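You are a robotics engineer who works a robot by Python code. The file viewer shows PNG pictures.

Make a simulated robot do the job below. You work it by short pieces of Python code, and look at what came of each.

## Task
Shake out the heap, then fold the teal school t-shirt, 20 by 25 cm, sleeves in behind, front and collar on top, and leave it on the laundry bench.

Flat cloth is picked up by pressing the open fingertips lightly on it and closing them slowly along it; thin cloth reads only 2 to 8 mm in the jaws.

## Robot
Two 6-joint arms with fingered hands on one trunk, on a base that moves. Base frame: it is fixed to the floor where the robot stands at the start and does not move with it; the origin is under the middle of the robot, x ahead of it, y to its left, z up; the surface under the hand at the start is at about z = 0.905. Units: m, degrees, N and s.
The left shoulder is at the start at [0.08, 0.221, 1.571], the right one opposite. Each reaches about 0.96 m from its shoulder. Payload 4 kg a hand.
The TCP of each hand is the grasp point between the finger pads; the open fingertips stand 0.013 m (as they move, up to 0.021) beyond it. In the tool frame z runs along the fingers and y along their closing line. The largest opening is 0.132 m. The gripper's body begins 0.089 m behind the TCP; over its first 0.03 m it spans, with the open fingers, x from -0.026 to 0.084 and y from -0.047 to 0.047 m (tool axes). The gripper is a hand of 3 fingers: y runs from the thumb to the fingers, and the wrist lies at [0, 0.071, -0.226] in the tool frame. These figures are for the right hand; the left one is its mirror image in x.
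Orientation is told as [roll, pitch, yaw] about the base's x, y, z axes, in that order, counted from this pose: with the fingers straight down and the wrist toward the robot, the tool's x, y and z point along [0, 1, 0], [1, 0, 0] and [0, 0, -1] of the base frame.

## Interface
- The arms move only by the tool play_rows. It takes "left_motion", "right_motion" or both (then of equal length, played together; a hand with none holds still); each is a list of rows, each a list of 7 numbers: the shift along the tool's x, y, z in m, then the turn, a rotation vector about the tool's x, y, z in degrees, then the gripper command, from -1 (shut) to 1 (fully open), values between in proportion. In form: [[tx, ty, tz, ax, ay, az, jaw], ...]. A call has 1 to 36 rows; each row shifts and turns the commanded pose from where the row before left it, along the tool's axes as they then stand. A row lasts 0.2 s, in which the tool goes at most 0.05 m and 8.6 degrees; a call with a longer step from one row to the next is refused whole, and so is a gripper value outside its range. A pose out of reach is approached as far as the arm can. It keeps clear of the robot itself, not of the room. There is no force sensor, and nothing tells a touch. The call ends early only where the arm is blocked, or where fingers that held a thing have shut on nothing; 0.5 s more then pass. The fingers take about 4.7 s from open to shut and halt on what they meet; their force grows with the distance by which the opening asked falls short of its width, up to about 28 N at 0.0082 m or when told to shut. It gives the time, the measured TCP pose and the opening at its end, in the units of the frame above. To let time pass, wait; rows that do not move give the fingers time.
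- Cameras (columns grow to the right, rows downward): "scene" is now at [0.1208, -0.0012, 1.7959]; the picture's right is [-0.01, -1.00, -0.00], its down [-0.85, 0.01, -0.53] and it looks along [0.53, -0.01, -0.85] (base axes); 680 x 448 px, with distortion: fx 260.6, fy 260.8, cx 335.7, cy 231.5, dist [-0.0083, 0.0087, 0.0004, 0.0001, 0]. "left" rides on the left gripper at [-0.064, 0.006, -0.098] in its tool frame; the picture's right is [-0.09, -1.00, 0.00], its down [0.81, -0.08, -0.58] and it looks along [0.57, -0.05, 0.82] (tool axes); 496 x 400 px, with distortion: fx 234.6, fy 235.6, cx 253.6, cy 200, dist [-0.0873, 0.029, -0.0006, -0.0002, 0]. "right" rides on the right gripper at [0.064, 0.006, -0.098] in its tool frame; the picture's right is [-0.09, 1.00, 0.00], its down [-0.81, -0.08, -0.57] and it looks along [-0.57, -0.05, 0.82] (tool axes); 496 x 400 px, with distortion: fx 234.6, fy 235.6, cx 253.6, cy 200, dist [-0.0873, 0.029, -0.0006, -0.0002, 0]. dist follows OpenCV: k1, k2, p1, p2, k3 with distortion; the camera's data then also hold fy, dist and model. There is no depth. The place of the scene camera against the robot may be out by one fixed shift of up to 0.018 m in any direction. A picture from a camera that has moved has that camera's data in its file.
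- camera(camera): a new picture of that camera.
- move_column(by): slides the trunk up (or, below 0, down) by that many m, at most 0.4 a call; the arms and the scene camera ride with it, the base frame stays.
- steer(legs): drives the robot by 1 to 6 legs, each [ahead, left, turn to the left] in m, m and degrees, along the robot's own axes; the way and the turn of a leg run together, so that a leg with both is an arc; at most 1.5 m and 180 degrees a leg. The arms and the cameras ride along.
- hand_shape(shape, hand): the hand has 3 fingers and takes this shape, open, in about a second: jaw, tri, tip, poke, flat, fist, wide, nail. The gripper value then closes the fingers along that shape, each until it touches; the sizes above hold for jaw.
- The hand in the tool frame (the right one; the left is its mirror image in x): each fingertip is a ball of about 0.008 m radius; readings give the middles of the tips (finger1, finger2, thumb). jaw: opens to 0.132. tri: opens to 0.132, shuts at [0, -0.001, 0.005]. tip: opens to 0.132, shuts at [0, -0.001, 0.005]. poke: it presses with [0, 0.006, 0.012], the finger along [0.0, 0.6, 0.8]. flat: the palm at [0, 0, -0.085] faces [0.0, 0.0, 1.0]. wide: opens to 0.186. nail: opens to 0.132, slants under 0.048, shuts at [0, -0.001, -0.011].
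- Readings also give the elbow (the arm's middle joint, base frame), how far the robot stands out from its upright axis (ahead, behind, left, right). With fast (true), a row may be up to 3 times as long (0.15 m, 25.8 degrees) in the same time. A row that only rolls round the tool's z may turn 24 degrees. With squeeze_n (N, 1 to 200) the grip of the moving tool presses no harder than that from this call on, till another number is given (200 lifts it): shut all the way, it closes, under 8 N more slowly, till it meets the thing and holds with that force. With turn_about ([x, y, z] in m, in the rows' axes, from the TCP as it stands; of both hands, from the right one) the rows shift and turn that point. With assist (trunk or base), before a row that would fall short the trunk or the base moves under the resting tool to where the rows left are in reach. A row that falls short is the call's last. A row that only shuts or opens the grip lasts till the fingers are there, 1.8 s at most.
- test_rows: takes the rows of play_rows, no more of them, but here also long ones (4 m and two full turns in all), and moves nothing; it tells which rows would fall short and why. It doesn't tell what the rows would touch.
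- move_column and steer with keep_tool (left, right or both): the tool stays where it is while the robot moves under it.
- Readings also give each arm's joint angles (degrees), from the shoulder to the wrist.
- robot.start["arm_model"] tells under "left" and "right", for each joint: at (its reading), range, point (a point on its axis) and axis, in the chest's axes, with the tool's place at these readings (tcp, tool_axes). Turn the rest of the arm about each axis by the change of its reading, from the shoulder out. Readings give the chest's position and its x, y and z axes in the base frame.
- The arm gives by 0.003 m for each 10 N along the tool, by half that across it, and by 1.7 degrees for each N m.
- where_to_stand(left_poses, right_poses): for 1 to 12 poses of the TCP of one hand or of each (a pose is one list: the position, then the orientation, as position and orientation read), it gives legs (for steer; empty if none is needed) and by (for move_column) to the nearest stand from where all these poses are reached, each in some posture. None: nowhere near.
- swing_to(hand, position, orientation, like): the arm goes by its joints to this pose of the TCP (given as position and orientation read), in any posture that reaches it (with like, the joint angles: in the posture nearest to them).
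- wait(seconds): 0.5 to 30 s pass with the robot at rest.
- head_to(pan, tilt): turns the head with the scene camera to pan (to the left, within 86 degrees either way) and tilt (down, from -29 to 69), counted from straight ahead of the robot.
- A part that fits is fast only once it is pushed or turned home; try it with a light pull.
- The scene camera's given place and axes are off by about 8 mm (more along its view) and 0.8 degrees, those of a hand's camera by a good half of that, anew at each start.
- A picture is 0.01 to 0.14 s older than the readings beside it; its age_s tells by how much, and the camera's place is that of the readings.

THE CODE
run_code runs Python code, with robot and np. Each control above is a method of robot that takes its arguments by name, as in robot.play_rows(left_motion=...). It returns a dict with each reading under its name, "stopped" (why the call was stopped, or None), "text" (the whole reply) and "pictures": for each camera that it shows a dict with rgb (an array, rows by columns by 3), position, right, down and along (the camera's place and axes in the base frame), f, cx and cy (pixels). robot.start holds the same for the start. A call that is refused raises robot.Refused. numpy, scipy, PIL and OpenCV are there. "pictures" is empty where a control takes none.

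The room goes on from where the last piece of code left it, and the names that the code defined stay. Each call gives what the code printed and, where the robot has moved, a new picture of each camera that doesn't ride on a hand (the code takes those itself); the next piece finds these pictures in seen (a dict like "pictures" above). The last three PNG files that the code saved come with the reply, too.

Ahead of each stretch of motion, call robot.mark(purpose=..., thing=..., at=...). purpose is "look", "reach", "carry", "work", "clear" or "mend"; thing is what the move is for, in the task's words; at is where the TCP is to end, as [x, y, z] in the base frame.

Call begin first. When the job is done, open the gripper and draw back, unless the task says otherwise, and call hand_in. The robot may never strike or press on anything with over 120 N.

Request:
begin()

```text
The code runs in /workdir/runs/start0.
t: 0.0
left_position: [0.7281, 0.2209, 1.0403]
left_orientation: [0.0, -28.5, 0.0]
left_opening: 0.1319
left_shape: jaw
left_fingertips: [[-0.0117, 0.0741, 0.0051], [0.0128, 0.0741, 0.0044], [-0.0005, -0.0757, 0.0042]]
left_joint angles: [0.0, 36.6, 0.0, 56.7, 0.0, -104.6, 0.0]
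left_elbow: [0.334, 0.221, 1.293]
right_position: [0.6264, -0.2693, 0.9862]
right_orientation: [0.0, 0.0, 0.0]
right_opening: 0.1319
right_shape: jaw
right_fingertips: [[0.0121, 0.074, 0.0055], [-0.0122, 0.0744, 0.0049], [-0.0008, -0.0752, 0.0034]]
right_joint angles: [4.5, 44.8, 0.0, 31.7, -3.2, -116.1, -4.9]
right_elbow: [0.37, -0.244, 1.332]
trunk travel left (down, up): [-0.824, 0.016]
robot x, y, heading: [-0.0004, -0.0018, -0.0]
stands out: [0.81, 0.29, 0.29, 0.31]
chest position: [0.0059, -0.0002, 1.5712]
chest axes: [[1.0, 0.0, -0.0037], [0.0, 1.0, 0.0001], [0.0037, -0.0001, 1.0]]
head pan, tilt: [-0.6, 57.9]
at 0 s; pictures: scene
```

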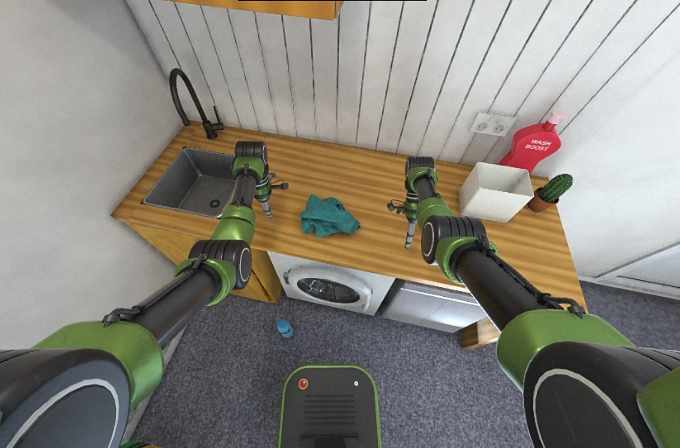

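```python
import cv2, os
from PIL import Image
print(os.getcwd())
print(robot.start.keys())
print({k:v for k,v in robot.start['pictures']['scene'].items() if k!='rgb'})
print(robot.start['arm_model'])
pics={}
for c in ['scene','left','right']:
    r=robot.camera(camera=c)
    pics[c]=r['pictures'][c]
    print({k:v for k,v in pics[c].items() if k!='rgb'})
def save(p,name,crop=None,scale=2):
    im=Image.fromarray(p['rgb'] if isinstance(p,dict) else p)
    if crop: im=im.crop(crop)
    im=im.resize((int(im.width*scale),int(im.height*scale)),Image.BICUBIC)
    im.save(name)
save(pics['scene'],'s.png',(220,110,460,290),5)
save(pics['left'],'l.png')
save(pics['right'],'r.png')
```

```text
/workdir/runs/start0
dict_keys(['stopped', 'text', 't', 'left_position', 'left_orientation', 'left_opening', 'left_shape', 'left_fingertips', 'left_joint angles', 'left_elbow', 'right_position', 'right_orientation', 'right_opening', 'right_shape', 'right_fingertips', 'right_joint angles', 'right_elbow', 'trunk travel left (down, up)', 'robot x, y, heading', 'stands out', 'chest position', 'chest axes', 'head pan, tilt', 'pictures', 'arm_model'])
{'position': array([ 1.2080e-01, -1.2000e-03,  1.7959e+00]), 'right': array([-1.120e-02, -9.999e-01, -1.000e-04]), 'down': array([-0.8493,  0.0095, -0.5278]), 'along': array([ 0.5278, -0.0058, -0.8494]), 'f': 260.6, 'cx': 335.7, 'cy': 231.5, 'fy': 260.8, 'dist': array([-0.0083,  0.0087,  0.0004,  0.0001,  0.    ]), 'model': 'radial', 'age_s': 0.038}
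{'left': {'at': [0.01, 36.6, 0.0, 56.73, -0.02, -104.57, 0.0], 'range': [[-107.0, 107.0], [-66.0, 124.0], [0.0, 0.0], [2.0, 147.0], [-164.0, 164.0], [-115.0, 115.0], [-172.0, 172.0]], 'point': [[0.0737, 0.2211, 0.104], [0.0741, 0.221, 0.0004], [0.1415, 0.221, -0.0897], [0.3292, 0.2211, -0.2771], [0.4408, 0.2211, -0.3082], [0.6729, 0.2211, -0.2939], [0.6595, 0.2212, -0.3626]], 'axis': [[-0.0037, 0.0001, 1.0], [0.0002, -1.0, 0.0001], [0.0, 0.0, 0.0], [0.0002, -1.0, 0.0001], [-0.9981, -0.0002, -0.0617], [0.0002, -1.0, -0.0003], [0.1914, -0.0002, 0.9815]], 'slides': [False, False, False, False, False, False, False], 'tcp': [0.7203, 0.2212, -0.5255], 'tool_axes': [[-0.0003, 1.0, 0.0003], [0.8749, 0.0001, 0.4843], [0.4843, 0.0004, -0.8749]]}, 'right': {'at': [4.52, 44.75, 0.0, 31.66, -3.2, -116.09, -4.9], 'range': [[-107.0, 107.0], [-66.0, 124.0], [0.0, 0.0], [2.0, 147.0], [-164.0, 164.0], [-115.0, 115.0], [-172.0, 172.0]], 'point': [[0.0737, -0.2206, 0.1041], [0.0741, -0.2206, 0.0005], [0.1534, -0.2269, -0.0791], [0.3651, -0.2436, -0.238], [0.4625, -0.2512, -0.3003], [0.688, -0.269, -0.3541], [0.6434, -0.269, -0.408]], 'axis': [[0.0037, -0.0001, -1.0], [-0.0787, -0.9969, -0.0002], [0.0, 0.0, 0.0], [-0.0787, -0.9969, -0.0002], [0.9699, -0.0766, -0.2313], [-0.0657, -0.9964, 0.0542], [-0.6373, 0.0001, -0.7707]], 'slides': [False, False, False, False, False, False, False], 'tcp': [0.619, -0.269, -0.5802], 'tool_axes': [[0.0, 1.0, 0.0002], [1.0, 0.0, 0.0072], [0.0072, 0.0002, -1.0]]}}
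{'position': array([ 1.2080e-01, -1.2000e-03,  1.7959e+00]), 'right': array([-1.120e-02, -9.999e-01, -1.000e-04]), 'down': array([-0.8493,  0.0095, -0.5278]), 'along': array([ 0.5278, -0.0058, -0.8494]), 'f': 260.6, 'cx': 335.7, 'cy': 231.5, 'fy': 260.8, 'dist': array([-0.0083,  0.0087,  0.0004,  0.0001,  0.    ]), 'model': 'radial', 'age_s': 0.038}
{'position': array([0.6868, 0.1577, 1.129 ]), 'right': array([-0.8755, -0.0931, -0.4742]), 'down': array([-0.3407,  0.8149,  0.469 ]), 'along': array([ 0.3428,  0.5721, -0.7451]), 'f': 234.6, 'cx': 253.6, 'cy': 200.0, 'fy': 235.6, 'dist': array([-0.0873,  0.029 , -0.0006, -0.0002,  0.    ]), 'model': 'radial', 'age_s': 0.05}
{'position': array([ 0.6319, -0.2055,  1.083 ]), 'right': array([ 0.9957, -0.0932, -0.0019]), 'down': array([-0.0752, -0.814 ,  0.5759]), 'along': array([-0.0552, -0.5734, -0.8174]), 'f': 234.6, 'cx': 253.6, 'cy': 200.0, 'fy': 235.6, 'dist': array([-0.0873,  0.029 , -0.0006, -0.0002,  0.    ]), 'model': 'radial', 'age_s': 0.052}
at 0 s; pictures: s.png, l.png, r.png
```

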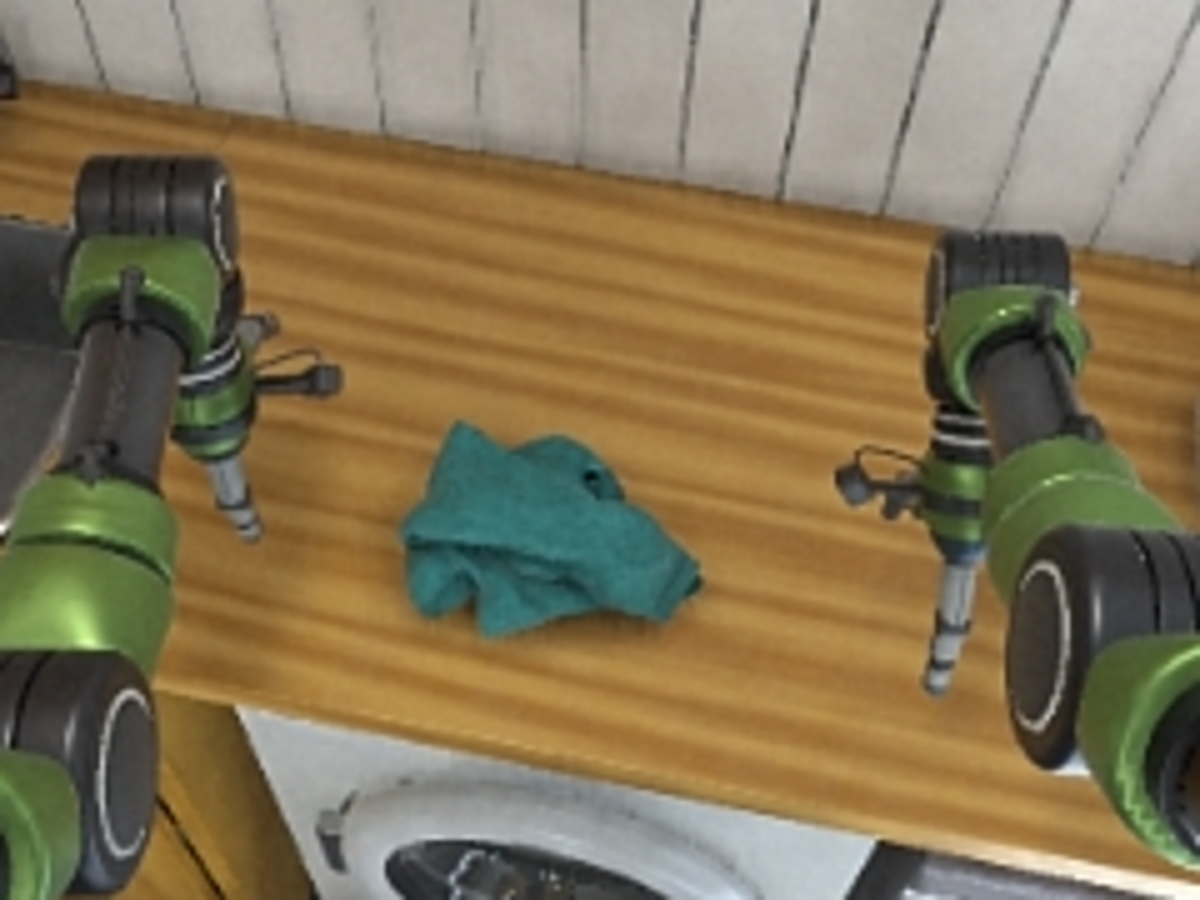

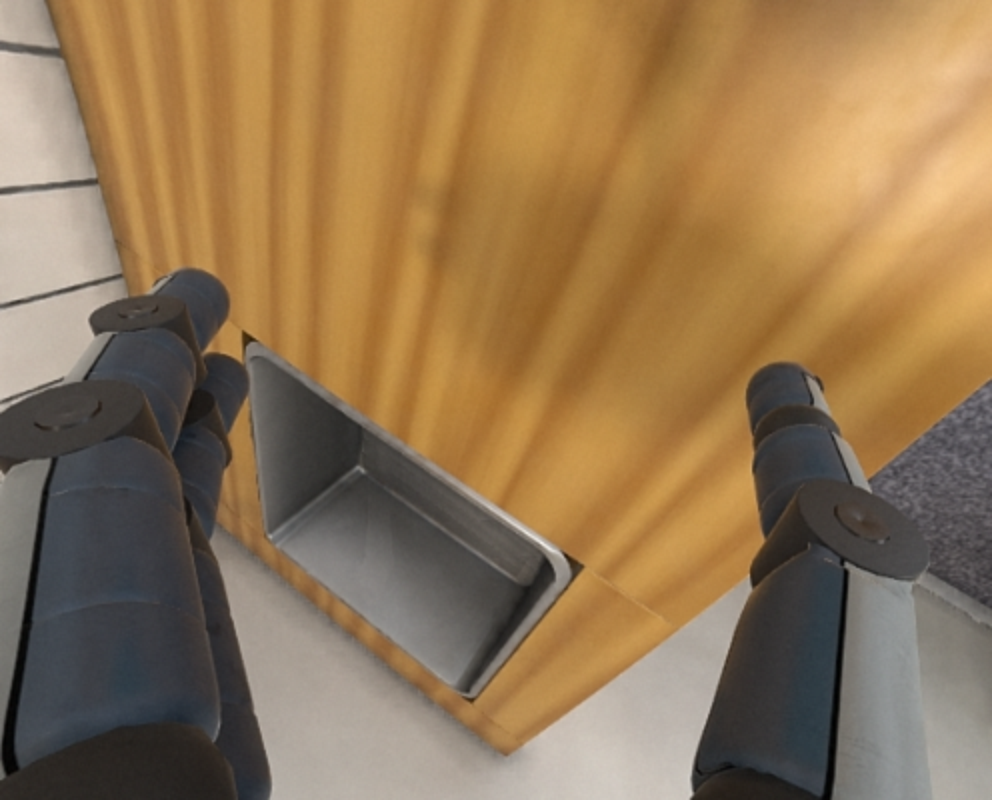

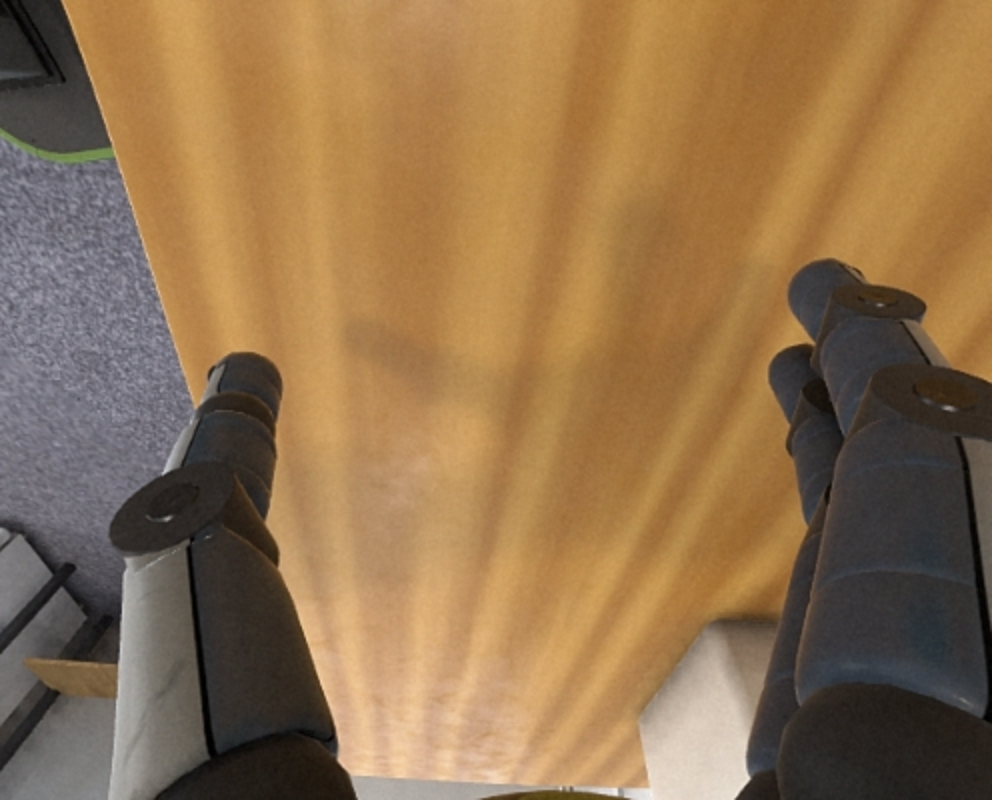

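```python
from scipy.spatial.transform import Rotation as Rot
def Kof(p): return np.array([[p['f'],0,p['cx']],[0,p.get('fy',p['f']),p['cy']],[0,0,1.]])
def Rof(p): return np.array([p['right'],p['down'],p['along']])
def proj(p,P):
    P=np.atleast_2d(np.array(P,float)); Q=(P-p['position'])@Rof(p).T
    x=Q[:,0]/Q[:,2]; y=Q[:,1]/Q[:,2]; k1,k2,p1,p2,k3=p['dist']
    r2=x*x+y*y; d=1+k1*r2+k2*r2*r2+k3*r2**3
    xd=x*d+2*p1*x*y+p2*(r2+2*x*x); yd=y*d+p1*(r2+2*y*y)+2*p2*x*y
    uv=np.c_[xd*p['f']+p['cx'],yd*p['fy']+p['cy']]
    uv[Q[:,2]<0.01]=-1000
    return uv
def ray(p,uv):
    n=cv2.undistortPoints(np.array(uv,float).reshape(-1,1,2),Kof(p),np.array(p['dist'],float)).reshape(-1,2)
    d=np.c_[n,np.ones(len(n))]@Rof(p); return d/np.linalg.norm(d,axis=1)[:,None]
def onz(p,uv,z=0.905):
    d=ray(p,uv); t=(z-p['position'][2])/d[:,2]; return p['position']+d*t[:,None]
def top(p,name,xr=(0.4,1.15),yr=(-0.5,0.5),z=0.905,ppm=1100,grid=0.05):
    xs=np.arange(xr[1],xr[0],-1/ppm); ys=np.arange(yr[1],yr[0],-1/ppm)
    X,Y=np.meshgrid(xs,ys,indexing='ij')
    uv=proj(p,np.c_[X.ravel(),Y.ravel(),np.full(X.size,z)]).reshape(*X.shape,2).astype(np.float32)
    im=cv2.remap(p['rgb'],uv[...,0],uv[...,1],cv2.INTER_CUBIC)
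    im=np.ascontiguousarray(im)
    if grid:
        ov=im.copy()
        for x in np.arange(np.ceil(xr[0]/grid)*grid,xr[1],grid):
            r=int(round((xr[1]-x)*ppm)); cv2.line(ov,(0,r),(im.shape[1],r),(255,255,255),1); cv2.putText(im,'%.2f'%x,(2,r-2),0,0.45,(0,0,255),1);cv2.putText(ov,'%.2f'%x,(2,r-2),0,0.45,(0,0,255),1)
        for y in np.arange(np.ceil(yr[0]/grid)*grid,yr[1],grid):
            c=int(round((yr[1]-y)*ppm)); cv2.line(ov,(c,0),(c,im.shape[0]),(255,255,255),1); cv2.putText(im,'%.2f'%y,(c+2,12),0,0.4,(0,0,255),1);cv2.putText(ov,'%.2f'%y,(c+2,12),0,0.4,(0,0,255),1)
        im=cv2.addWeighted(im,0.75,ov,0.25,0)
    if name: Image.fromarray(im).save(name)
    return im
S=pics['scene']
top(S,'t.png',xr=(0.3,1.3),yr=(-0.8,0.8),ppm=750,grid=0.1)
print(onz(S,[(111,216),(587,308),(188,124),(540,177),(268,251),(400,279)]))
top(S,'t2.png',xr=(0.55,0.95),yr=(-0.25,0.25),ppm=2000)
```

```text
[[ 0.76171563  0.93269671  0.905     ]
 [ 0.3590365  -0.85861374  0.905     ]
 [ 1.37037551  0.78701789  0.905     ]
 [ 0.96124585 -0.95731324  0.905     ]
 [ 0.58907963  0.25421     0.905     ]
 [ 0.46968918 -0.23758961  0.905     ]]
at 0 s; pictures: t.png, t2.png
```

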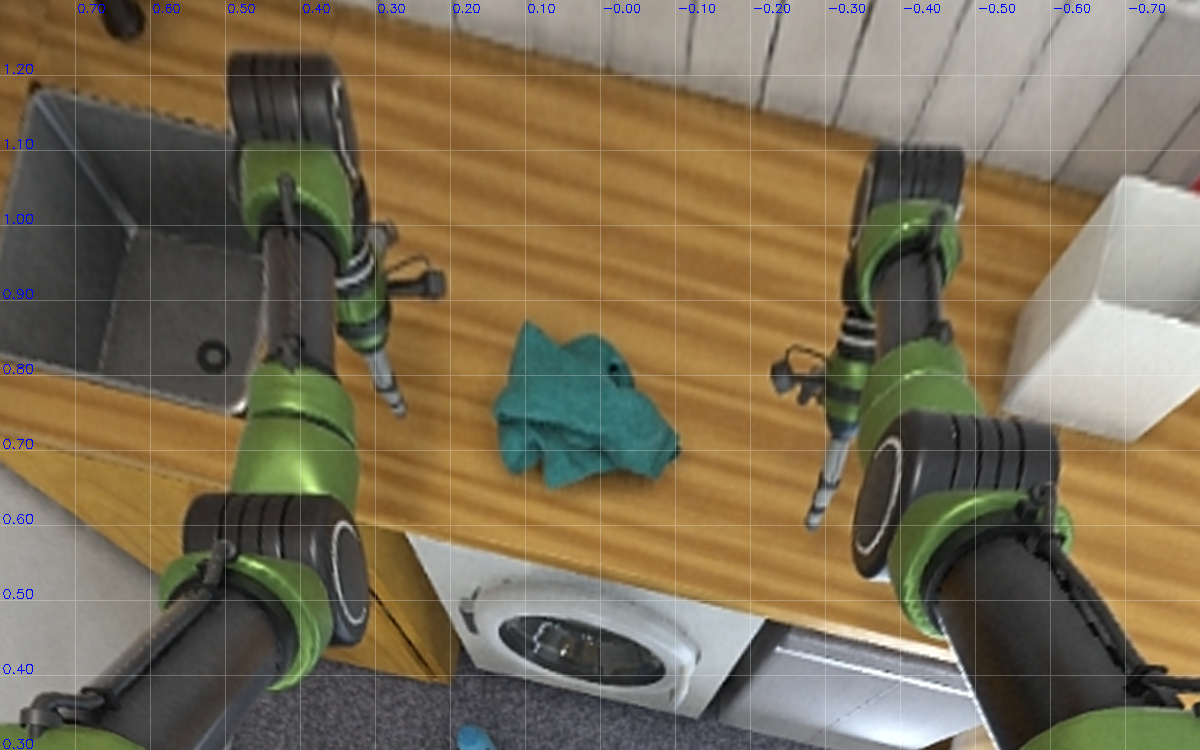

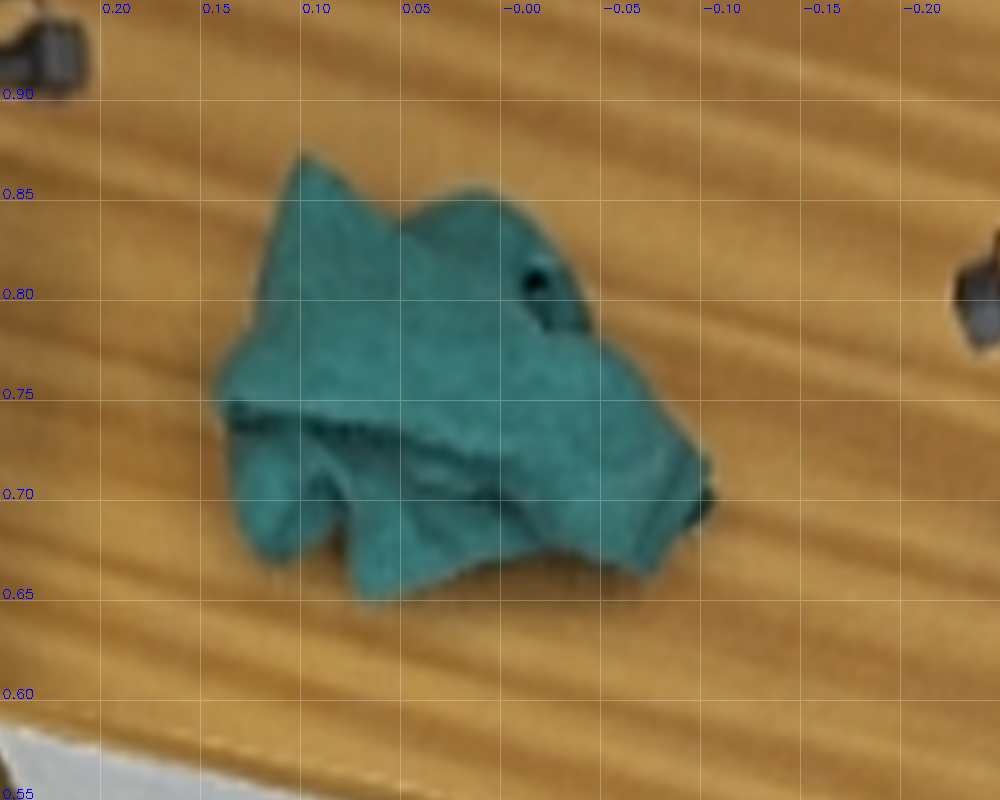

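```python
from scipy.optimize import least_squares
AM=robot.start['arm_model']
R0=np.array([[0,1,0],[1,0,0],[0,0,-1.]]).T
def Rrpy(o): return Rot.from_euler('xyz',o,degrees=True).as_matrix()@R0
def rpy(R): return Rot.from_matrix(R@R0.T).as_euler('xyz',degrees=True)
print(Rrpy([0,-28.5,0]).T)
def rotm(a,t):
    a=np.array(a); a=a/np.linalg.norm(a); K=np.array([[0,-a[2],a[1]],[a[2],0,-a[0]],[-a[1],a[0],0]])
    return np.eye(3)+np.sin(t)*K+(1-np.cos(t))*K@K
IDX=[0,1,3,4,5,6]
def fk(h,q,full=False):
    m=AM[h]; R=np.eye(3); t=np.zeros(3); pts=[]
    for i in IDX:
        p=np.array(m['point'][i]); pts.append(R@p+t)
        Ri=rotm(m['axis'][i],np.radians(q[i]-m['at'][i]))
        t=R@(p-Ri@p)+t; R=R@Ri
    P=R@np.array(m['tcp'])+t; RR=R@np.array(m['tool_axes']).T
    return (P,RR,pts) if full else (P,RR)
def ik(h,P,R,q0=None):
    m=AM[h]; lo=np.array([m['range'][i][0] for i in IDX]); hi=np.array([m['range'][i][1] for i in IDX])
    q0=np.array(m['at'] if q0 is None else q0,float)
    def f(x):
        q=np.zeros(7); q[IDX]=x; p,r=fk(h,q)
        return np.r_[(p-P),0.2*Rot.from_matrix(r@R.T).as_rotvec()]
    s=least_squares(f,np.clip(q0[IDX],lo+0.01,hi-0.01),bounds=(lo,hi),x_scale=50,max_nfev=40)
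    q=np.zeros(7); q[IDX]=s.x
    return q,np.linalg.norm(s.fun)
print('floor bottle',onz(S,[(285,328),(280,321),(290,336)],0.03))
for z in [0.1,0.2,0.3]: print('base front',z,onz(S,[(330,366),(285,385),(377,385)],z))
save(S,'s.png',(230,260,430,448),5)
import time
t0=time.time()
# reach map, right arm, chest frame; bench at z=0.905-1.571
for dz in [0,-0.1]:
  for o in [(0,0,0),(0,-15,0),(0,-30,0),(0,-45,0),(0,0,90),(0,0,-90),(0,0,45),(0,0,-45)]:
    line=''
    for y in [-0.3,0.0]:
        for x in np.arange(0.3,1.0,0.05):
            q,e=ik('right',np.array([x,y,0.91-1.571-dz]),Rrpy(o))
            line+='#' if e<0.002 else ('+' if e<0.01 else '.')
        line+='  '
    print(dz,o,line)
print(time.time()-t0)
```

```text
[[ 0.          1.          0.        ]
 [ 0.87881711  0.          0.47715876]
 [ 0.47715876  0.         -0.87881711]]
floor bottle [[0.48501774 0.32406532 0.03      ]
 [0.52950484 0.36099154 0.03      ]
 [0.43567174 0.28764036 0.03      ]]
base front 0.1 [[ 0.25626799  0.03058659  0.1       ]
 [ 0.16391377  0.28328328  0.1       ]
 [ 0.15818805 -0.23335082  0.1       ]]
base front 0.2 [[ 0.24828002  0.02871227  0.2       ]
 [ 0.16137154  0.26650851  0.2       ]
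 [ 0.15598343 -0.21966188  0.2       ]]
base front 0.3 [[ 0.24029205  0.02683795  0.3       ]
 [ 0.1588293   0.24973374  0.3       ]
 [ 0.15377882 -0.20597293  0.3       ]]
0 (0, 0, 0) .....#........  +..##+........  
0 (0, -15, 0) #######+......  #######.......  
0 (0, -30, 0) #########.....  ########......  
0 (0, -45, 0) #########+....  #########.....  
0 (0, 0, 90) ########......  +#####........  
0 (0, 0, -90) #######.......  #######.......  
0 (0, 0, 45) #######.......  ....#+........  
0 (0, 0, -45) ....##+.......  ######........  
-0.1 (0, 0, 0) .......+......  ......#.......  
-0.1 (0, -15, 0) .......##.....  ......##......  
-0.1 (0, -30, 0) ##########....  #########.....  
-0.1 (0, -45, 0) ###########...  ##########....  
-0.1 (0, 0, 90) #########.....  ....+##+......  
-0.1 (0, 0, -90) .++#####+.....  ########+.....  
-0.1 (0, 0, 45) ......##......  ......#.......  
-0.1 (0, 0, -45) .......#......  #######+......  
6.969611167907715
at 0 s; pictures: s.png
```

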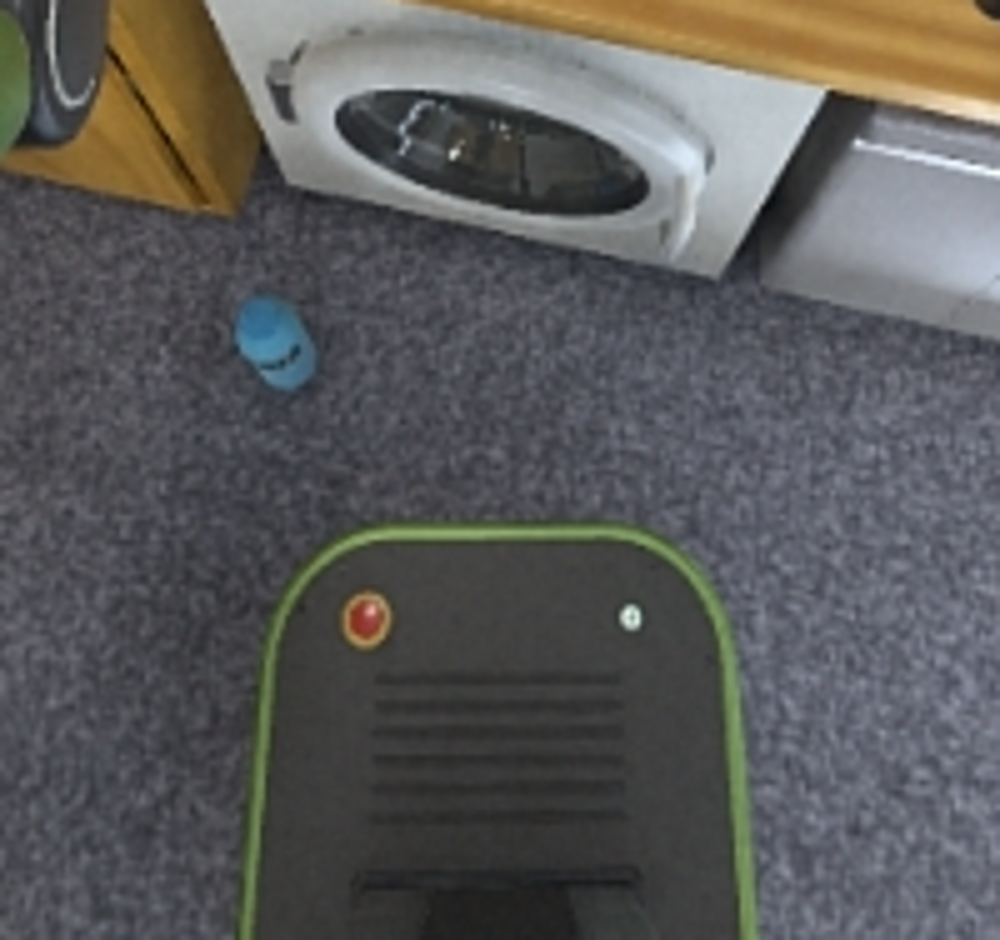

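```python
def prep(h):
    m=AM[h]; q=np.zeros(7); P,R,pts=fk(h,q,True)
    sh,el,wr=pts[1],pts[2],pts[4]
    # axes at zero
    ax=[];Rr=np.eye(3)
    for i in IDX:
        ax.append(Rr@np.array(m['axis'][i])); Rr=Rr@rotm(m['axis'][i],np.radians(-m['at'][i]))
    return dict(P=P,R=R,sh=sh,el=el,wr=wr,ax=np.round(ax,2),wt=R.T@(wr-P))
Z={h:prep(h) for h in ['left','right']}
for h in Z: print(h,Z[h])
print('washer base',onz(S,[(288,297),(375,315),(278,303)],0.0),'bottle',onz(S,[(288,333)],0))
```

```text
left {'P': array([ 0.16834445,  0.22093026, -0.93454123]), 'R': array([[-7.32891567e-05,  7.63719469e-01,  6.45545647e-01],
       [ 1.00000008e+00,  1.31327607e-04, -6.99233178e-05],
       [-1.43344277e-04,  6.45545557e-01, -7.63719499e-01]]), 'sh': array([0.07409998, 0.221     , 0.0004    ]), 'el': array([ 0.11344634,  0.22104048, -0.37447882]), 'wr': array([ 0.07671031,  0.22093848, -0.71662263]), 'ax': array([[-0.,  0.,  1.],
       [ 0., -1.,  0.],
       [ 0., -1.,  0.],
       [-0.,  0.,  1.],
       [-0., -1.,  0.],
       [-0.,  0.,  1.]]), 'wt': array([-1.630000e-05,  7.069361e-02, -2.255827e-01])}
right {'P': array([ 0.16848842, -0.22072097, -0.93436804]), 'R': array([[-7.47922471e-05,  7.63645857e-01,  6.45675504e-01],
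       [ 1.00000002e+00,  9.01887211e-05,  1.08778010e-05],
       [-4.89935478e-05,  6.45675489e-01, -7.63645876e-01]]), 'sh': array([ 0.07409913, -0.22059872,  0.0005    ]), 'el': array([ 0.11350144, -0.22070365, -0.37438625]), 'wr': array([ 0.07676075, -0.22067002, -0.71649567]), 'ax': array([[ 0., -0., -1.],
       [ 0., -1.,  0.],
       [ 0., -1.,  0.],
       [ 0., -0., -1.],
       [ 0., -1.,  0.],
       [ 0., -0., -1.]]), 'wt': array([ 4.71376291e-05,  7.06273987e-02, -2.25603637e-01])}
washer base [[ 0.69955874  0.3274767   0.        ]
 [ 0.56879796 -0.27209555  0.        ]
 [ 0.6578861   0.39327308  0.        ]] bottle [[0.45966901 0.30712301 0.        ]]
at 0 s; pictures: none, as the robot has not moved
```

```python
def Ry(t): return rotm([0,-1,0],t)
def Rz(t): return rotm([0,0,1],t)
def aik(h,P,R):
    """P,R in chest frame -> list of (q, margin deg)"""
    z=Z[h]; sg=1 if h=='left' else -1
    W=P+R@z['wt']; d=W-z['sh']
    a1=np.arctan2(d[1],d[0]); r=np.hypot(d[0],d[1])
    v1=z['el']-z['sh']; v2=z['wr']-z['el']
    L1=np.hypot(v1[0],v1[2]); L2=np.hypot(v2[0],v2[2]); o1=np.arctan2(v1[0],-v1[2]); o2=np.arctan2(v2[0],-v2[2])
    D=np.hypot(r,d[2]); c=(D*D-L1*L1-L2*L2)/(2*L1*L2)
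    if abs(c)>1: return []
    e=np.arccos(c); th=np.arctan2(r,-d[2])-np.arctan2(L2*np.sin(e),L1+L2*np.cos(e))
    q2=th-o1; q4=th+e-o2-q2
    M=(Rz(a1)@Ry(q2+q4)).T@R@z['R'].T
    out=[]
    for s in (1,-1):
        b=s*np.arccos(np.clip(M[2,2],-1,1)) # rotation about +y by b
        a=np.arctan2(s*M[1,2],s*M[0,2]); g=np.arctan2(s*M[2,1],-s*M[2,0])
        q=np.degrees([sg*a1,q2,0,q4,sg*a,-b,sg*g])
        rg=np.array(AM[h]['range']); mg=np.minimum(q-rg[:,0],rg[:,1]-q)[IDX]
        mg[2]=min(mg[2],q[3]-13)
        out.append((q,mg.min()))
    return out
print(aik('right',np.array(AM['right']['tcp']),np.array(AM['right']['tool_axes']).T))
print(aik('left',np.array(AM['left']['tcp']),np.array(AM['left']['tool_axes']).T))
def reachmap(h,os_,cz,z=0.91,xs=np.arange(0.9,0.24,-0.05),ys=np.arange(0.4,-0.45,-0.05),br=0):
    print(h,'chest z',cz,'z',z); print('     '+''.join(('%-*s'%(len(ys)+2,str(o))) for o in os_))
    for x in xs:
        line='%.2f '%x
        for o in os_:
            R=Rrpy(o) if not isinstance(o,np.ndarray) else o
            for y in ys:
                s=aik(h,np.array([x,y,z-cz]),R)
                ch='.'
                if s:
                    if s[0][1]>0: ch='#' if s[0][1]>4 else '+'
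                    elif s[1][1]>0: ch='o'
                line+=ch
            line+='  '
        print(line)
for cz in [1.57,1.47,1.37]:
    reachmap('right',[(0,0,0),(0,-20,0),(0,-35,0),(0,0,-90),(0,0,90),(0,0,180),(0,0,-135)],cz)
```

```text
[(array([   4.50778944,   44.74960295,    0.        ,   31.66241922,
         -3.19862096, -116.09416287,   -4.87672241]), np.float64(-1.0941628724220465)), (array([  4.50778944,  44.74960295,   0.        ,  31.66241922,
       176.80137904, 116.09416287, 175.12327759]), np.float64(-12.801379044207977))]
[(array([ 9.62002293e-03,  3.66000432e+01,  0.00000000e+00,  5.67297899e+01,
       -2.46865593e-02, -1.04569779e+02,  1.55726869e-03]), np.float64(10.430220672266003)), (array([ 9.62002293e-03,  3.66000432e+01,  0.00000000e+00,  5.67297899e+01,
        1.79975313e+02,  1.04569779e+02, -1.79998443e+02]), np.float64(-15.975313440694919))]
right chest z 1.57 z 0.91
     (0, 0, 0)          (0, -20, 0)        (0, -35, 0)        (0, 0, -90)        (0, 0, 90)         (0, 0, 180)        (0, 0, -135)       
0.90 .................  .................  .................  .................  .................  .................  .................  
0.85 .................  .................  .................  .................  .................  .................  .................  
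0.80 .................  .................  .................  .................  .................  .................  .................  
0.75 .................  .................  .................  .................  .................  .................  .................  
0.70 .................  .................  ..........######.  .................  .................  ..........##..##.  .................  
0.65 .................  ..........######.  .......##########  .................  .................  .......#####..###  .......##########  
0.60 .................  .......##########  ......###########  .......#########.  ..........#######  ......######..###  .....############  
0.55 .........##++++#.  ......###########  .....############  .....############  ........#########  .....#######..###  .....############  
0.50 .......##+......+  .....############  ....#############  ....#############  .......##########  ....########..###  ......###########  
0.45 ......#+.........  ....#############  ...##############  ...##############  ......###########  ...#########..###  ..##...##########  
0.40 .....##+.........  ...##############  ...##############  ..###############  .....############  ...#########.+###  ..###..+#########  
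0.35 ....##+..........  ...##############  ..###############  .###############+  ....#+++++#######  ..##########++###  .#####..+########  
0.30 ...####+.........  ..###############  ..###############  .##############+.  ....#.....+######  ..##########+####  .######+.########  
0.25 ...####+.........  ..###############  ..###############  .##############+.  ...#+.....+######  ..###############  .########.#######  
right chest z 1.47 z 0.91
     (0, 0, 0)          (0, -20, 0)        (0, -35, 0)        (0, 0, -90)        (0, 0, 90)         (0, 0, 180)        (0, 0, -135)       
0.90 .................  .................  .................  .................  .................  .................  .................  
0.85 .................  .................  .................  .................  .................  .................  .................  
0.80 .................  .................  .................  .................  .................  .................  .................  
0.75 .................  .................  .........########  .................  .................  .........##+..+##  .........#####...  
0.70 .................  .........########  .......##########  .........#####...  ............#####  .......####+..+##  ......###########  
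0.65 .................  .......####++++##  .....############  ......###########  .........########  .....######+..+##  .....############  
0.60 ........#........  .....###++......+  ....#############  ....#############  .......##########  ....#######+..+##  ....+############  
0.55 ......#..........  ....###+.........  ...##############  ...##############  ......##+########  ...########+..###  .....+###########  
0.50 .....+...........  ...###+..........  ..###############  ..#############+.  .....+....+######  ..##########..###  ..+...+##########  
0.45 ....+............  ..###++..........  ..###############  .#############+..  ....+......+#####  ..##########..###  .##+...+#########  
0.40 ...#.............  ..###+...........  .################  .#############...  ...#........#####  .###########..###  ####+...#########  
0.35 ..#+.............  .####+...........  .################  #############+...  ............+####  .###########.+###  #####+..+########  
0.30 ..#+.............  .####++..........  .################  #############+...  ..+.........+####  .###########+####  #######..########  
0.25 .##+.............  #####+++.........  #################  #############....  ............+####  #################  ########+.#######  
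right chest z 1.37 z 0.91
     (0, 0, 0)          (0, -20, 0)        (0, -35, 0)        (0, 0, -90)        (0, 0, 90)         (0, 0, 180)        (0, 0, -135)       
0.90 .................  .................  .................  .................  .................  .................  .................  
0.85 .................  .................  .................  .................  .................  .................  .................  
0.80 .................  .................  .........########  .................  .................  .........##...+##  ..........####...  
0.75 .................  ..........##++##.  .......##########  ..........###....  .............###.  .......####...+##  .......##########  
0.70 .................  .......#+........  .....#####++++++#  ......###########  .........########  .....######...+##  .....############  
0.65 .................  .....#+..........  ....####+........  ....############+  .......##+#######  ....#######...+##  ...++############  
0.60 .................  ....#+...........  ...###+..........  ...##########++..  ......+....++####  ...########+..+##  .....+###########  
0.55 .................  ...#+............  ..###+...........  ..##########+....  .............+###  ..#########+..+##  ......###########  
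0.50 .................  ..#+.............  .###+............  .###########+....  .............+###  .##########+..+##  .+....+##########  
0.45 .................  .##..............  .###+............  ###########+.....  ..............+##  .##########+..###  ##+....+#########  
0.40 .................  .#+..............  ###+.............  ###########+.....  ..............+##  ############..###  ###+....+########  
0.35 .#...............  ##+..............  ###+.............  ###########+.....  ..............+##  ############..###  #####+...#######+  
0.30 .+...............  ##...............  ###..............  ###########+.....  ..............###  ###########+.++##  ######+..+#++##+.  
0.25 #+...............  ##...............  ##+..............  ##########++.....  ..............++#  ##########+....+#  ########......+..
at 0 s; pictures: none, as the robot has not moved
```

```python
robot.mark(purpose="reach",thing="teal school t-shirt",at=[0.80,-0.41,0.986])
r=robot.steer(legs=[[0.254,0.022,-12.9]])
print(r['text'])
```

```text
t: 2.9
left_position: [1.0142, 0.0459, 1.0394]
left_orientation: [0.0, -28.4, -12.9]
left_opening: 0.1319
left_shape: jaw
left_fingertips: [[-0.0117, 0.0741, 0.0051], [0.0128, 0.0741, 0.0044], [-0.0005, -0.0757, 0.0042]]
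left_joint angles: [0.0, 36.7, 0.0, 56.5, 0.0, -104.6, 0.0]
left_elbow: [0.629, 0.134, 1.293]
right_position: [0.806, -0.4095, 0.9858]
right_orientation: [0.0, 0.1, -12.9]
right_opening: 0.1319
right_shape: jaw
right_fingertips: [[0.0121, 0.074, 0.0055], [-0.0122, 0.0744, 0.0049], [-0.0008, -0.0752, 0.0034]]
right_joint angles: [4.5, 44.9, 0.0, 31.3, -3.2, -116.0, -4.9]
right_elbow: [0.562, -0.328, 1.333]
trunk travel left (down, up): [-0.824, 0.016]
robot x, y, heading: [0.2568, -0.0058, -13.0]
stands out: [0.81, 0.29, 0.29, 0.31]
chest position: [0.2613, -0.0092, 1.5712]
chest axes: [[0.9749, -0.2224, -0.0046], [0.2224, 0.9749, 0.0001], [0.0045, -0.0012, 1.0]]
head pan, tilt: [-0.6, 57.9]
at 3 s; pictures: scene
```

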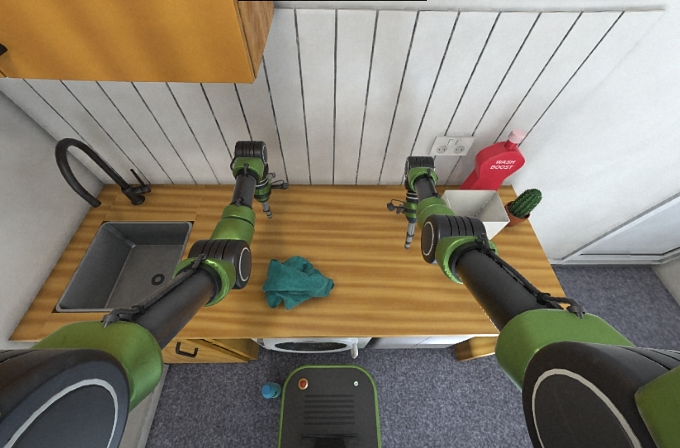

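```python
WO=np.array([0.2568,-0.0058,0.]); WR=Rz(np.radians(-12.9))
def toW(P): return (np.array(P,float)-WO)@WR
def toB(P): return np.array(P,float)@WR.T+WO
def picW(p):
    q=dict(p); q['position']=toW(p['position'])
    for k in ['right','down','along']: q[k]=np.array(p[k])@WR
    return q
def cam(c): return picW(robot.camera(camera=c)['pictures'][c])
def tri(obs):
    A=np.zeros((3,3)); b=np.zeros(3); L=[]
    for p,uv in obs:
        d=ray(p,[uv])[0]; M=np.eye(3)-np.outer(d,d); A+=M; b+=M@p['position']; L.append((M,p['position']))
    X=np.linalg.solve(A,b); return X,[round(float(np.linalg.norm(M@(X-o))),4) for M,o in L]
ST=r
S0=picW(S); S1=cam('scene')
print('cupboard corner',tri([(S0,(335,19)),(S1,(253,83))]))
print('bench far right',tri([(S0,(541,177)),(S1,(512,185))]),'near left',tri([(S0,(111,216)),(S1,(10,340))]))
print('sink corner',tri([(S0,(183,148)),(S1,(103,221))]))
print('box top',tri([(S0,(477,162)),(S1,(444,190))]),tri([(S0,(527,169)),(S1,(496,190))]))
print('front edge',onz(S1,[(200,337),(480,335)]),'back',onz(S1,[(300,185),(400,185)]))
top(S1,'t.png',xr=(0.2,0.95),yr=(-0.6,0.7),ppm=900,grid=0.1)
a=top(S1,None,xr=(0.3,0.65),yr=(-0.05,0.33),ppm=1800,z=0.925); b=top(S0,None,xr=(0.3,0.65),yr=(-0.05,0.33),ppm=1800,z=0.925)
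Image.fromarray(np.hstack([a,b])).save('t2.png')
```

```text
cupboard corner (array([0.57774544, 0.13291171, 1.54760692]), [0.0027, 0.0027])
bench far right (array([ 0.86694204, -0.75763603,  0.94468039]), [0.0127, 0.0127]) near left (array([0.27766099, 1.01513306, 0.91586776]), [0.0003, 0.0003])
sink corner (array([0.74652333, 0.97067   , 0.88654528]), [0.0009, 0.0009])
box top (array([ 0.75559213, -0.41174594,  1.05698397]), [0.0005, 0.0005]) (array([ 0.74025605, -0.59114939,  1.07185341]), [0.0008, 0.0008])
front edge [[ 0.27798477  0.43229938  0.905     ]
 [ 0.27478965 -0.47111653  0.905     ]] back [[ 0.92194256  0.15015848  0.905     ]
 [ 0.91731721 -0.30243497  0.905     ]]
at 3 s; pictures: t.png, t2.png
```

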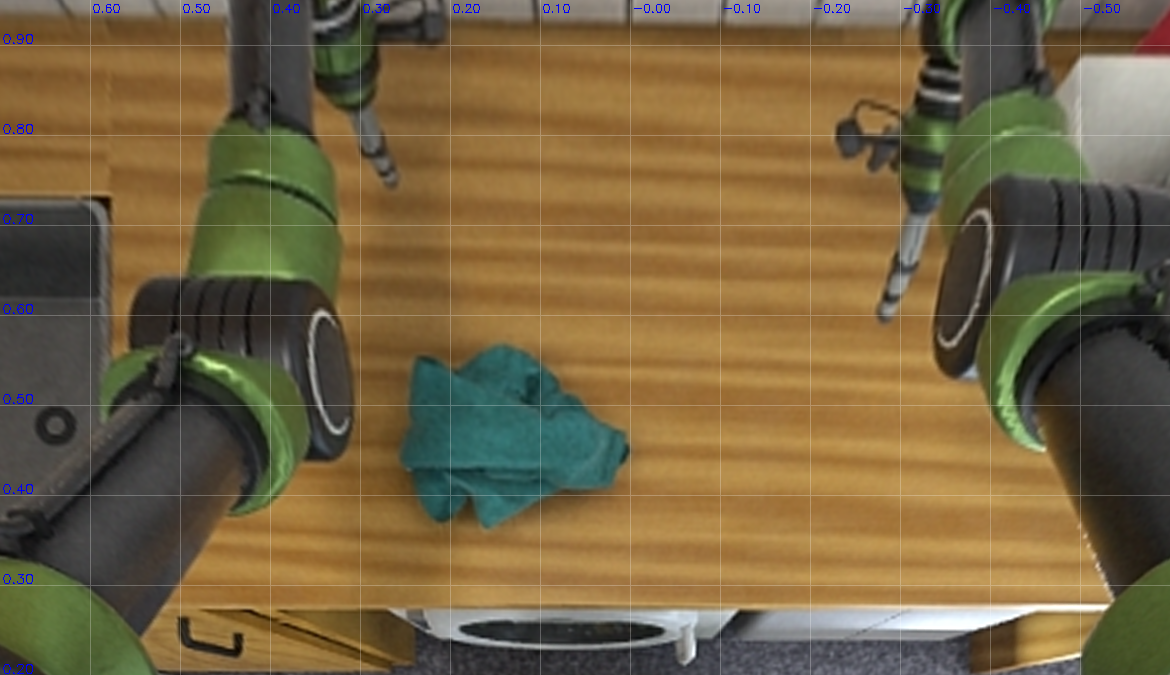

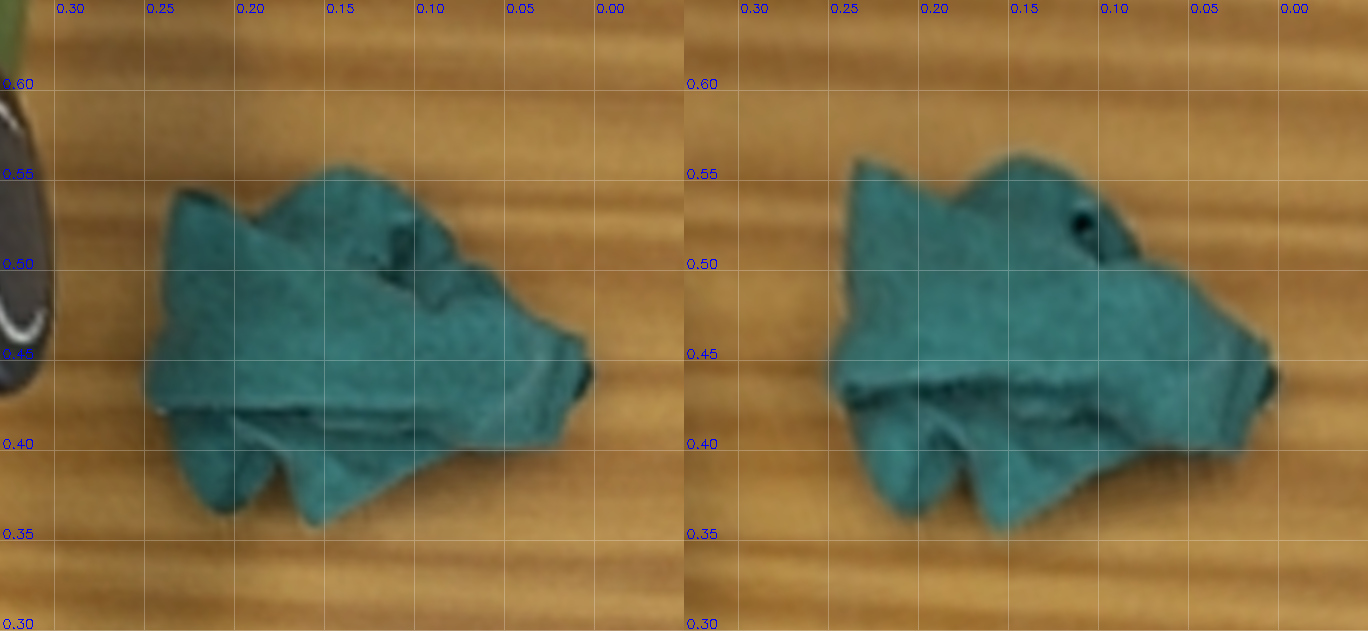

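```python
from scipy.spatial.transform import Slerp
from scipy.interpolate import PchipInterpolator
HS=['left','right']
def meas(h,r=None):
    r=r or ST; return toW(r[h+'_position']), WR.T@Rrpy(r[h+'_orientation'])
def chest():
    return toW(ST['chest position']), WR.T@np.array(ST['chest axes']).T
def qof(h,P,R,near=None):
    c,C=chest(); s=aik(h,C.T@(P-c),C.T@R)
    if not s: return None,-99
    if near is None: return s[0]
    return min(s,key=lambda t:np.abs(t[0]-near).sum())
def fkW(h,q):
    c,C=chest(); P,R=fk(h,q); return c+C@P, Rot.from_matrix(C@R).as_matrix()
CP={h:meas(h) for h in HS}; JW={h:1.0 for h in HS}
def ori(yaw=0,lean=0,side=0):
    """yaw about vertical, then lean fingers forward (+x) and to the left (+y)"""
    return rotm([1,0,0],np.radians(side))@rotm([0,1,0],np.radians(-lean))@Rrpy([0,0,yaw])
def jaw(w): return float(np.clip(2*w/0.132-1,-1,1))
def ease(n,k=0.5):
    s=np.arange(1,n+1)/n; return (1-k)*s+k*(3*s*s-2*s**3)
def jpath(h,P,R,n,j=None,start=None,k=0.5):
    P0,R0_=start[:2] if start else CP[h]; j0=start[2] if start else JW[h]; j=j0 if j is None else j
    cur=np.array(ST[h+'_joint angles'])
    q0,_=qof(h,P0,R0_,cur); q1,m=qof(h,np.array(P,float),R,q0)
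    out=[]; e0=P0-fkW(h,q0)[0]; e1=np.array(P)-fkW(h,q1)[0]
    for s in ease(n,k):
        p,r=fkW(h,q0+(q1-q0)*s); out.append((p+e0*(1-s)+e1*s,r,j))
    out[-1]=(np.array(P,float),R,j); return out
def spath(h,keys,start=None,smooth=True):
    """keys: (rows, P, R or None, jaw or None); smooth spline through them"""
    P0,Ra=start[:2] if start else CP[h]; j0=start[2] if start else JW[h]
    T=[0];Ps=[P0];Rs=[Ra];Js=[j0]
    for n,P,R,j in keys:
        T.append(T[-1]+n); Ps.append(Ps[-1] if P is None else np.array(P,float)); Rs.append(Rs[-1] if R is None else R); Js.append(Js[-1] if j is None else j)
    t=np.arange(1,T[-1]+1); Ps=np.array(Ps)
    pp=PchipInterpolator(T,Ps)(t) if smooth and len(T)>2 else np.array([np.interp(t,T,Ps[:,i]) for i in range(3)]).T
    rr=Slerp(T,Rot.from_matrix(np.array(Rs)))(t).as_matrix(); jj=np.interp(t,T,Js)
    return [(pp[i],rr[i],float(jj[i])) for i in range(len(t))]
def torows(h,path,start=None):
    P,R=start or CP[h]; rows=[]
    for p,r,j in path:
        rows.append([*map(float,R.T@(p-P)),*map(float,np.degrees(Rot.from_matrix(R.T@r).as_rotvec())),float(j)]); P,R=p,r
    return rows
def check(verbose=False,**paths):
    for h,path in paths.items():
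        rows=np.array(torows(h,path)); q=np.array(ST[h+'_joint angles']); ms=[]; dq=0
        for p,r,j in path:
            q2,m=qof(h,p,r,q); ms.append(int(m))
            if q2 is not None: dq=max(dq,np.abs(q2-q).max()); q=q2
            if verbose: print(np.round(p,3),np.round(rpy(r)),np.round(q),int(m))
        print(h,'n',len(rows),'step %.3f turn %.1f dq %.0f'%(np.linalg.norm(rows[:,:3],axis=1).max(),np.linalg.norm(rows[:,3:6],axis=1).max(),dq),'zmin %.3f'%min(p[2] for p,_,_ in path),'margins',ms,'q end',np.round(q))
def status():
    for h in HS:
        P,R=meas(h); print(h,'P',np.round(P,4),'rpy',np.round(rpy(R),1),'open',ST[h+'_opening'],'err',np.round(P-CP[h][0],4),'%.1fdeg'%np.degrees(Rot.from_matrix(R@CP[h][1].T).magnitude()),'q',ST[h+'_joint angles'])
    print('t',ST['t'],'stopped',ST['stopped'],'chest',np.round(chest()[0],3))
def play(left=None,right=None,quiet=False,**kw):
    global ST
    paths={h:p for h,p in (('left',left),('right',right)) if p}
    n=max(len(p) for p in paths.values())
    for h in paths: paths[h]=paths[h]+[paths[h][-1]]*(n-len(paths[h]))
    ST=robot.play_rows(**{h+'_motion':torows(h,p) for h,p in paths.items()},**kw)
    for h,p in paths.items():
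        JW[h]=p[-1][2]
        CP[h]=meas(h) if ST['stopped'] else p[-1][:2]
    if ST['stopped']: print(ST['text'])
    if not quiet: status()
    return ST
def mark(purpose,at,thing='teal school t-shirt'): robot.mark(purpose=purpose,thing=thing,at=[round(float(x),3) for x in toB(at)])
pl=jpath('left',[0.48,0.29,1.08],ori(90),14)
pr=jpath('right',[0.46,-0.02,1.08],ori(-90),14)
check(True,left=pl,right=pr)
```

```text
[0.722 0.227 1.039] [ -1. -29.   5.] [   1.   37.    0.   56.    2. -104.    4.] 10
[0.714 0.237 1.04 ] [ -3. -28.  12.] [   2.   35.    0.   59.    4. -105.    9.] 9
[0.704 0.248 1.04 ] [ -5. -28.  20.] [   3.   33.    0.   63.    7. -106.   15.] 8
[0.69 0.26 1.04] [ -7. -26.  28.] [   5.   31.    0.   66.   11. -107.   22.] 7
[0.673 0.271 1.042] [ -8. -24.  37.] [   6.   28.    0.   70.   15. -109.   29.] 6
[0.653 0.28  1.043] [-10. -22.  46.] [   8.   26.    0.   75.   18. -110.   37.] 4
[0.63  0.288 1.046] [-10. -19.  54.] [  10.   23.    0.   79.   22. -112.   45.] 3
[0.606 0.294 1.049] [-10. -15.  61.] [  11.   21.    0.   84.   26. -113.   54.] 2
[0.581 0.297 1.053] [ -9. -12.  68.] [  13.   18.    0.   88.   30. -114.   61.] 0
[0.557 0.298 1.058] [-7. -8. 74.] [  15.   16.    0.   92.   34. -116.   69.] 0
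[0.533 0.297 1.064] [-6. -6. 79.] [  16.   14.    0.   96.   37. -117.   76.] -1
[0.512 0.295 1.07 ] [-4. -3. 84.] [  18.   12.    0.   99.   40. -118.   82.] -2
[0.494 0.292 1.075] [-2. -1. 87.] [  19.   10.    0.  102.   43. -119.   87.] -3
[0.48 0.29 1.08] [ 0.  0. 90.] [  19.    9.    0.  104.   45. -120.   91.] -4
left n 14 step 0.025 turn 8.6 dq 8 zmin 1.039 margins [10, 9, 8, 7, 6, 4, 3, 2, 0, 0, -1, -2, -3, -4] q end [  19.    9.    0.  104.   45. -120.   91.]
[ 0.633 -0.263  0.983] [-2. -2. -4.] [   3.   46.    0.   29.   -1. -113.    1.] 2
[ 0.641 -0.252  0.981] [-3. -6. -8.] [   2.   43.    0.   34.    1. -112.    8.] 3
[ 0.647 -0.238  0.981] [ -5. -10. -14.] [   1.   41.    0.   40.    4. -110.   16.] 4
[ 0.65  -0.222  0.983] [ -5. -13. -21.] [  -1.   37.    0.   46.    7. -109.   25.] 5
[ 0.648 -0.203  0.986] [ -4. -17. -29.] [  -3.   34.    0.   53.   10. -108.   36.] 7
[ 0.64  -0.182  0.992] [ -2. -19. -38.] [  -5.   30.    0.   60.   14. -106.   46.] 8
[ 0.627 -0.159  1.   ] [  0. -20. -47.] [  -7.   27.    0.   67.   17. -105.   57.] 10
[ 0.608 -0.135  1.009] [  3. -19. -57.] [  -9.   23.    0.   74.   21. -103.   68.] 11
[ 0.585 -0.111  1.02 ] [  4. -16. -65.] [ -11.   19.    0.   82.   25. -102.   79.] 13
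[ 0.559 -0.088  1.032] [  5. -13. -72.] [ -13.   16.    0.   88.   28. -100.   89.] 14
[ 0.531 -0.066  1.045] [  5.  -9. -78.] [-15.  13.   0.  95.  31. -99.  99.] 15
[ 0.504 -0.047  1.058] [  4.  -5. -83.] [-17.  10.   0. 100.  34. -98. 107.] 17
[ 0.48  -0.032  1.07 ] [  2.  -2. -87.] [-18.   7.   0. 105.  36. -97. 114.] 17
[ 0.46 -0.02  1.08] [  0.   0. -90.] [-19.   6.   0. 108.  38. -97. 119.] 18
right n 14 step 0.037 turn 8.8 dq 11 zmin 0.981 margins [2, 3, 4, 5, 7, 8, 10, 11, 13, 14, 15, 17, 17, 18] q end [-19.   6.   0. 108.  38. -97. 119.]
at 3 s; pictures: none, as the robot has not moved
```

```python
pl=jpath('left',[0.50,0.26,1.08],ori(90,15),15,k=0.3)
pr=jpath('right',[0.47,-0.01,1.07],ori(-90,10),15,k=0.3)
check(left=pl,right=pr)
mark('reach',[0.47,-0.01,1.07])
play(left=pl,right=pr)
L1=cam('left'); R1=cam('right'); S2=cam('scene')
save(L1,'l.png',scale=2.4); save(R1,'r.png',scale=2.4)
```

```text
left n 15 step 0.021 turn 7.2 dq 6 zmin 1.037 margins [11, 11, 10, 10, 10, 10, 9, 9, 9, 9, 9, 8, 8, 8, 8] q end [  17.    2.    0.  111.   45. -107.   83.]
right n 15 step 0.033 turn 7.7 dq 9 zmin 0.975 margins [3, 4, 6, 8, 9, 11, 13, 16, 18, 20, 21, 23, 25, 26, 28] q end [-22.   2.   0. 111.  33. -87. 114.]
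left P [0.4967 0.2601 1.0816] rpy [-15.    0.   90.1] open 0.1319 err [-0.0033  0.0001  0.0016] 0.1deg q [17.2, 1.3, 0.0, 112.4, 44.8, -107.3, 83.7]
right P [ 0.4661 -0.01    1.0721] rpy [ 10.    0.  -90.1] open 0.1319 err [-0.0039  0.      0.0021] 0.1deg q [-22.2, 1.0, 0.0, 111.9, 33.0, -87.3, 114.7]
t 7.1 stopped None chest [ 1.000e-03 -1.000e-03  1.571e+00]
at 7 s; pictures: scene, l.png, r.png
```

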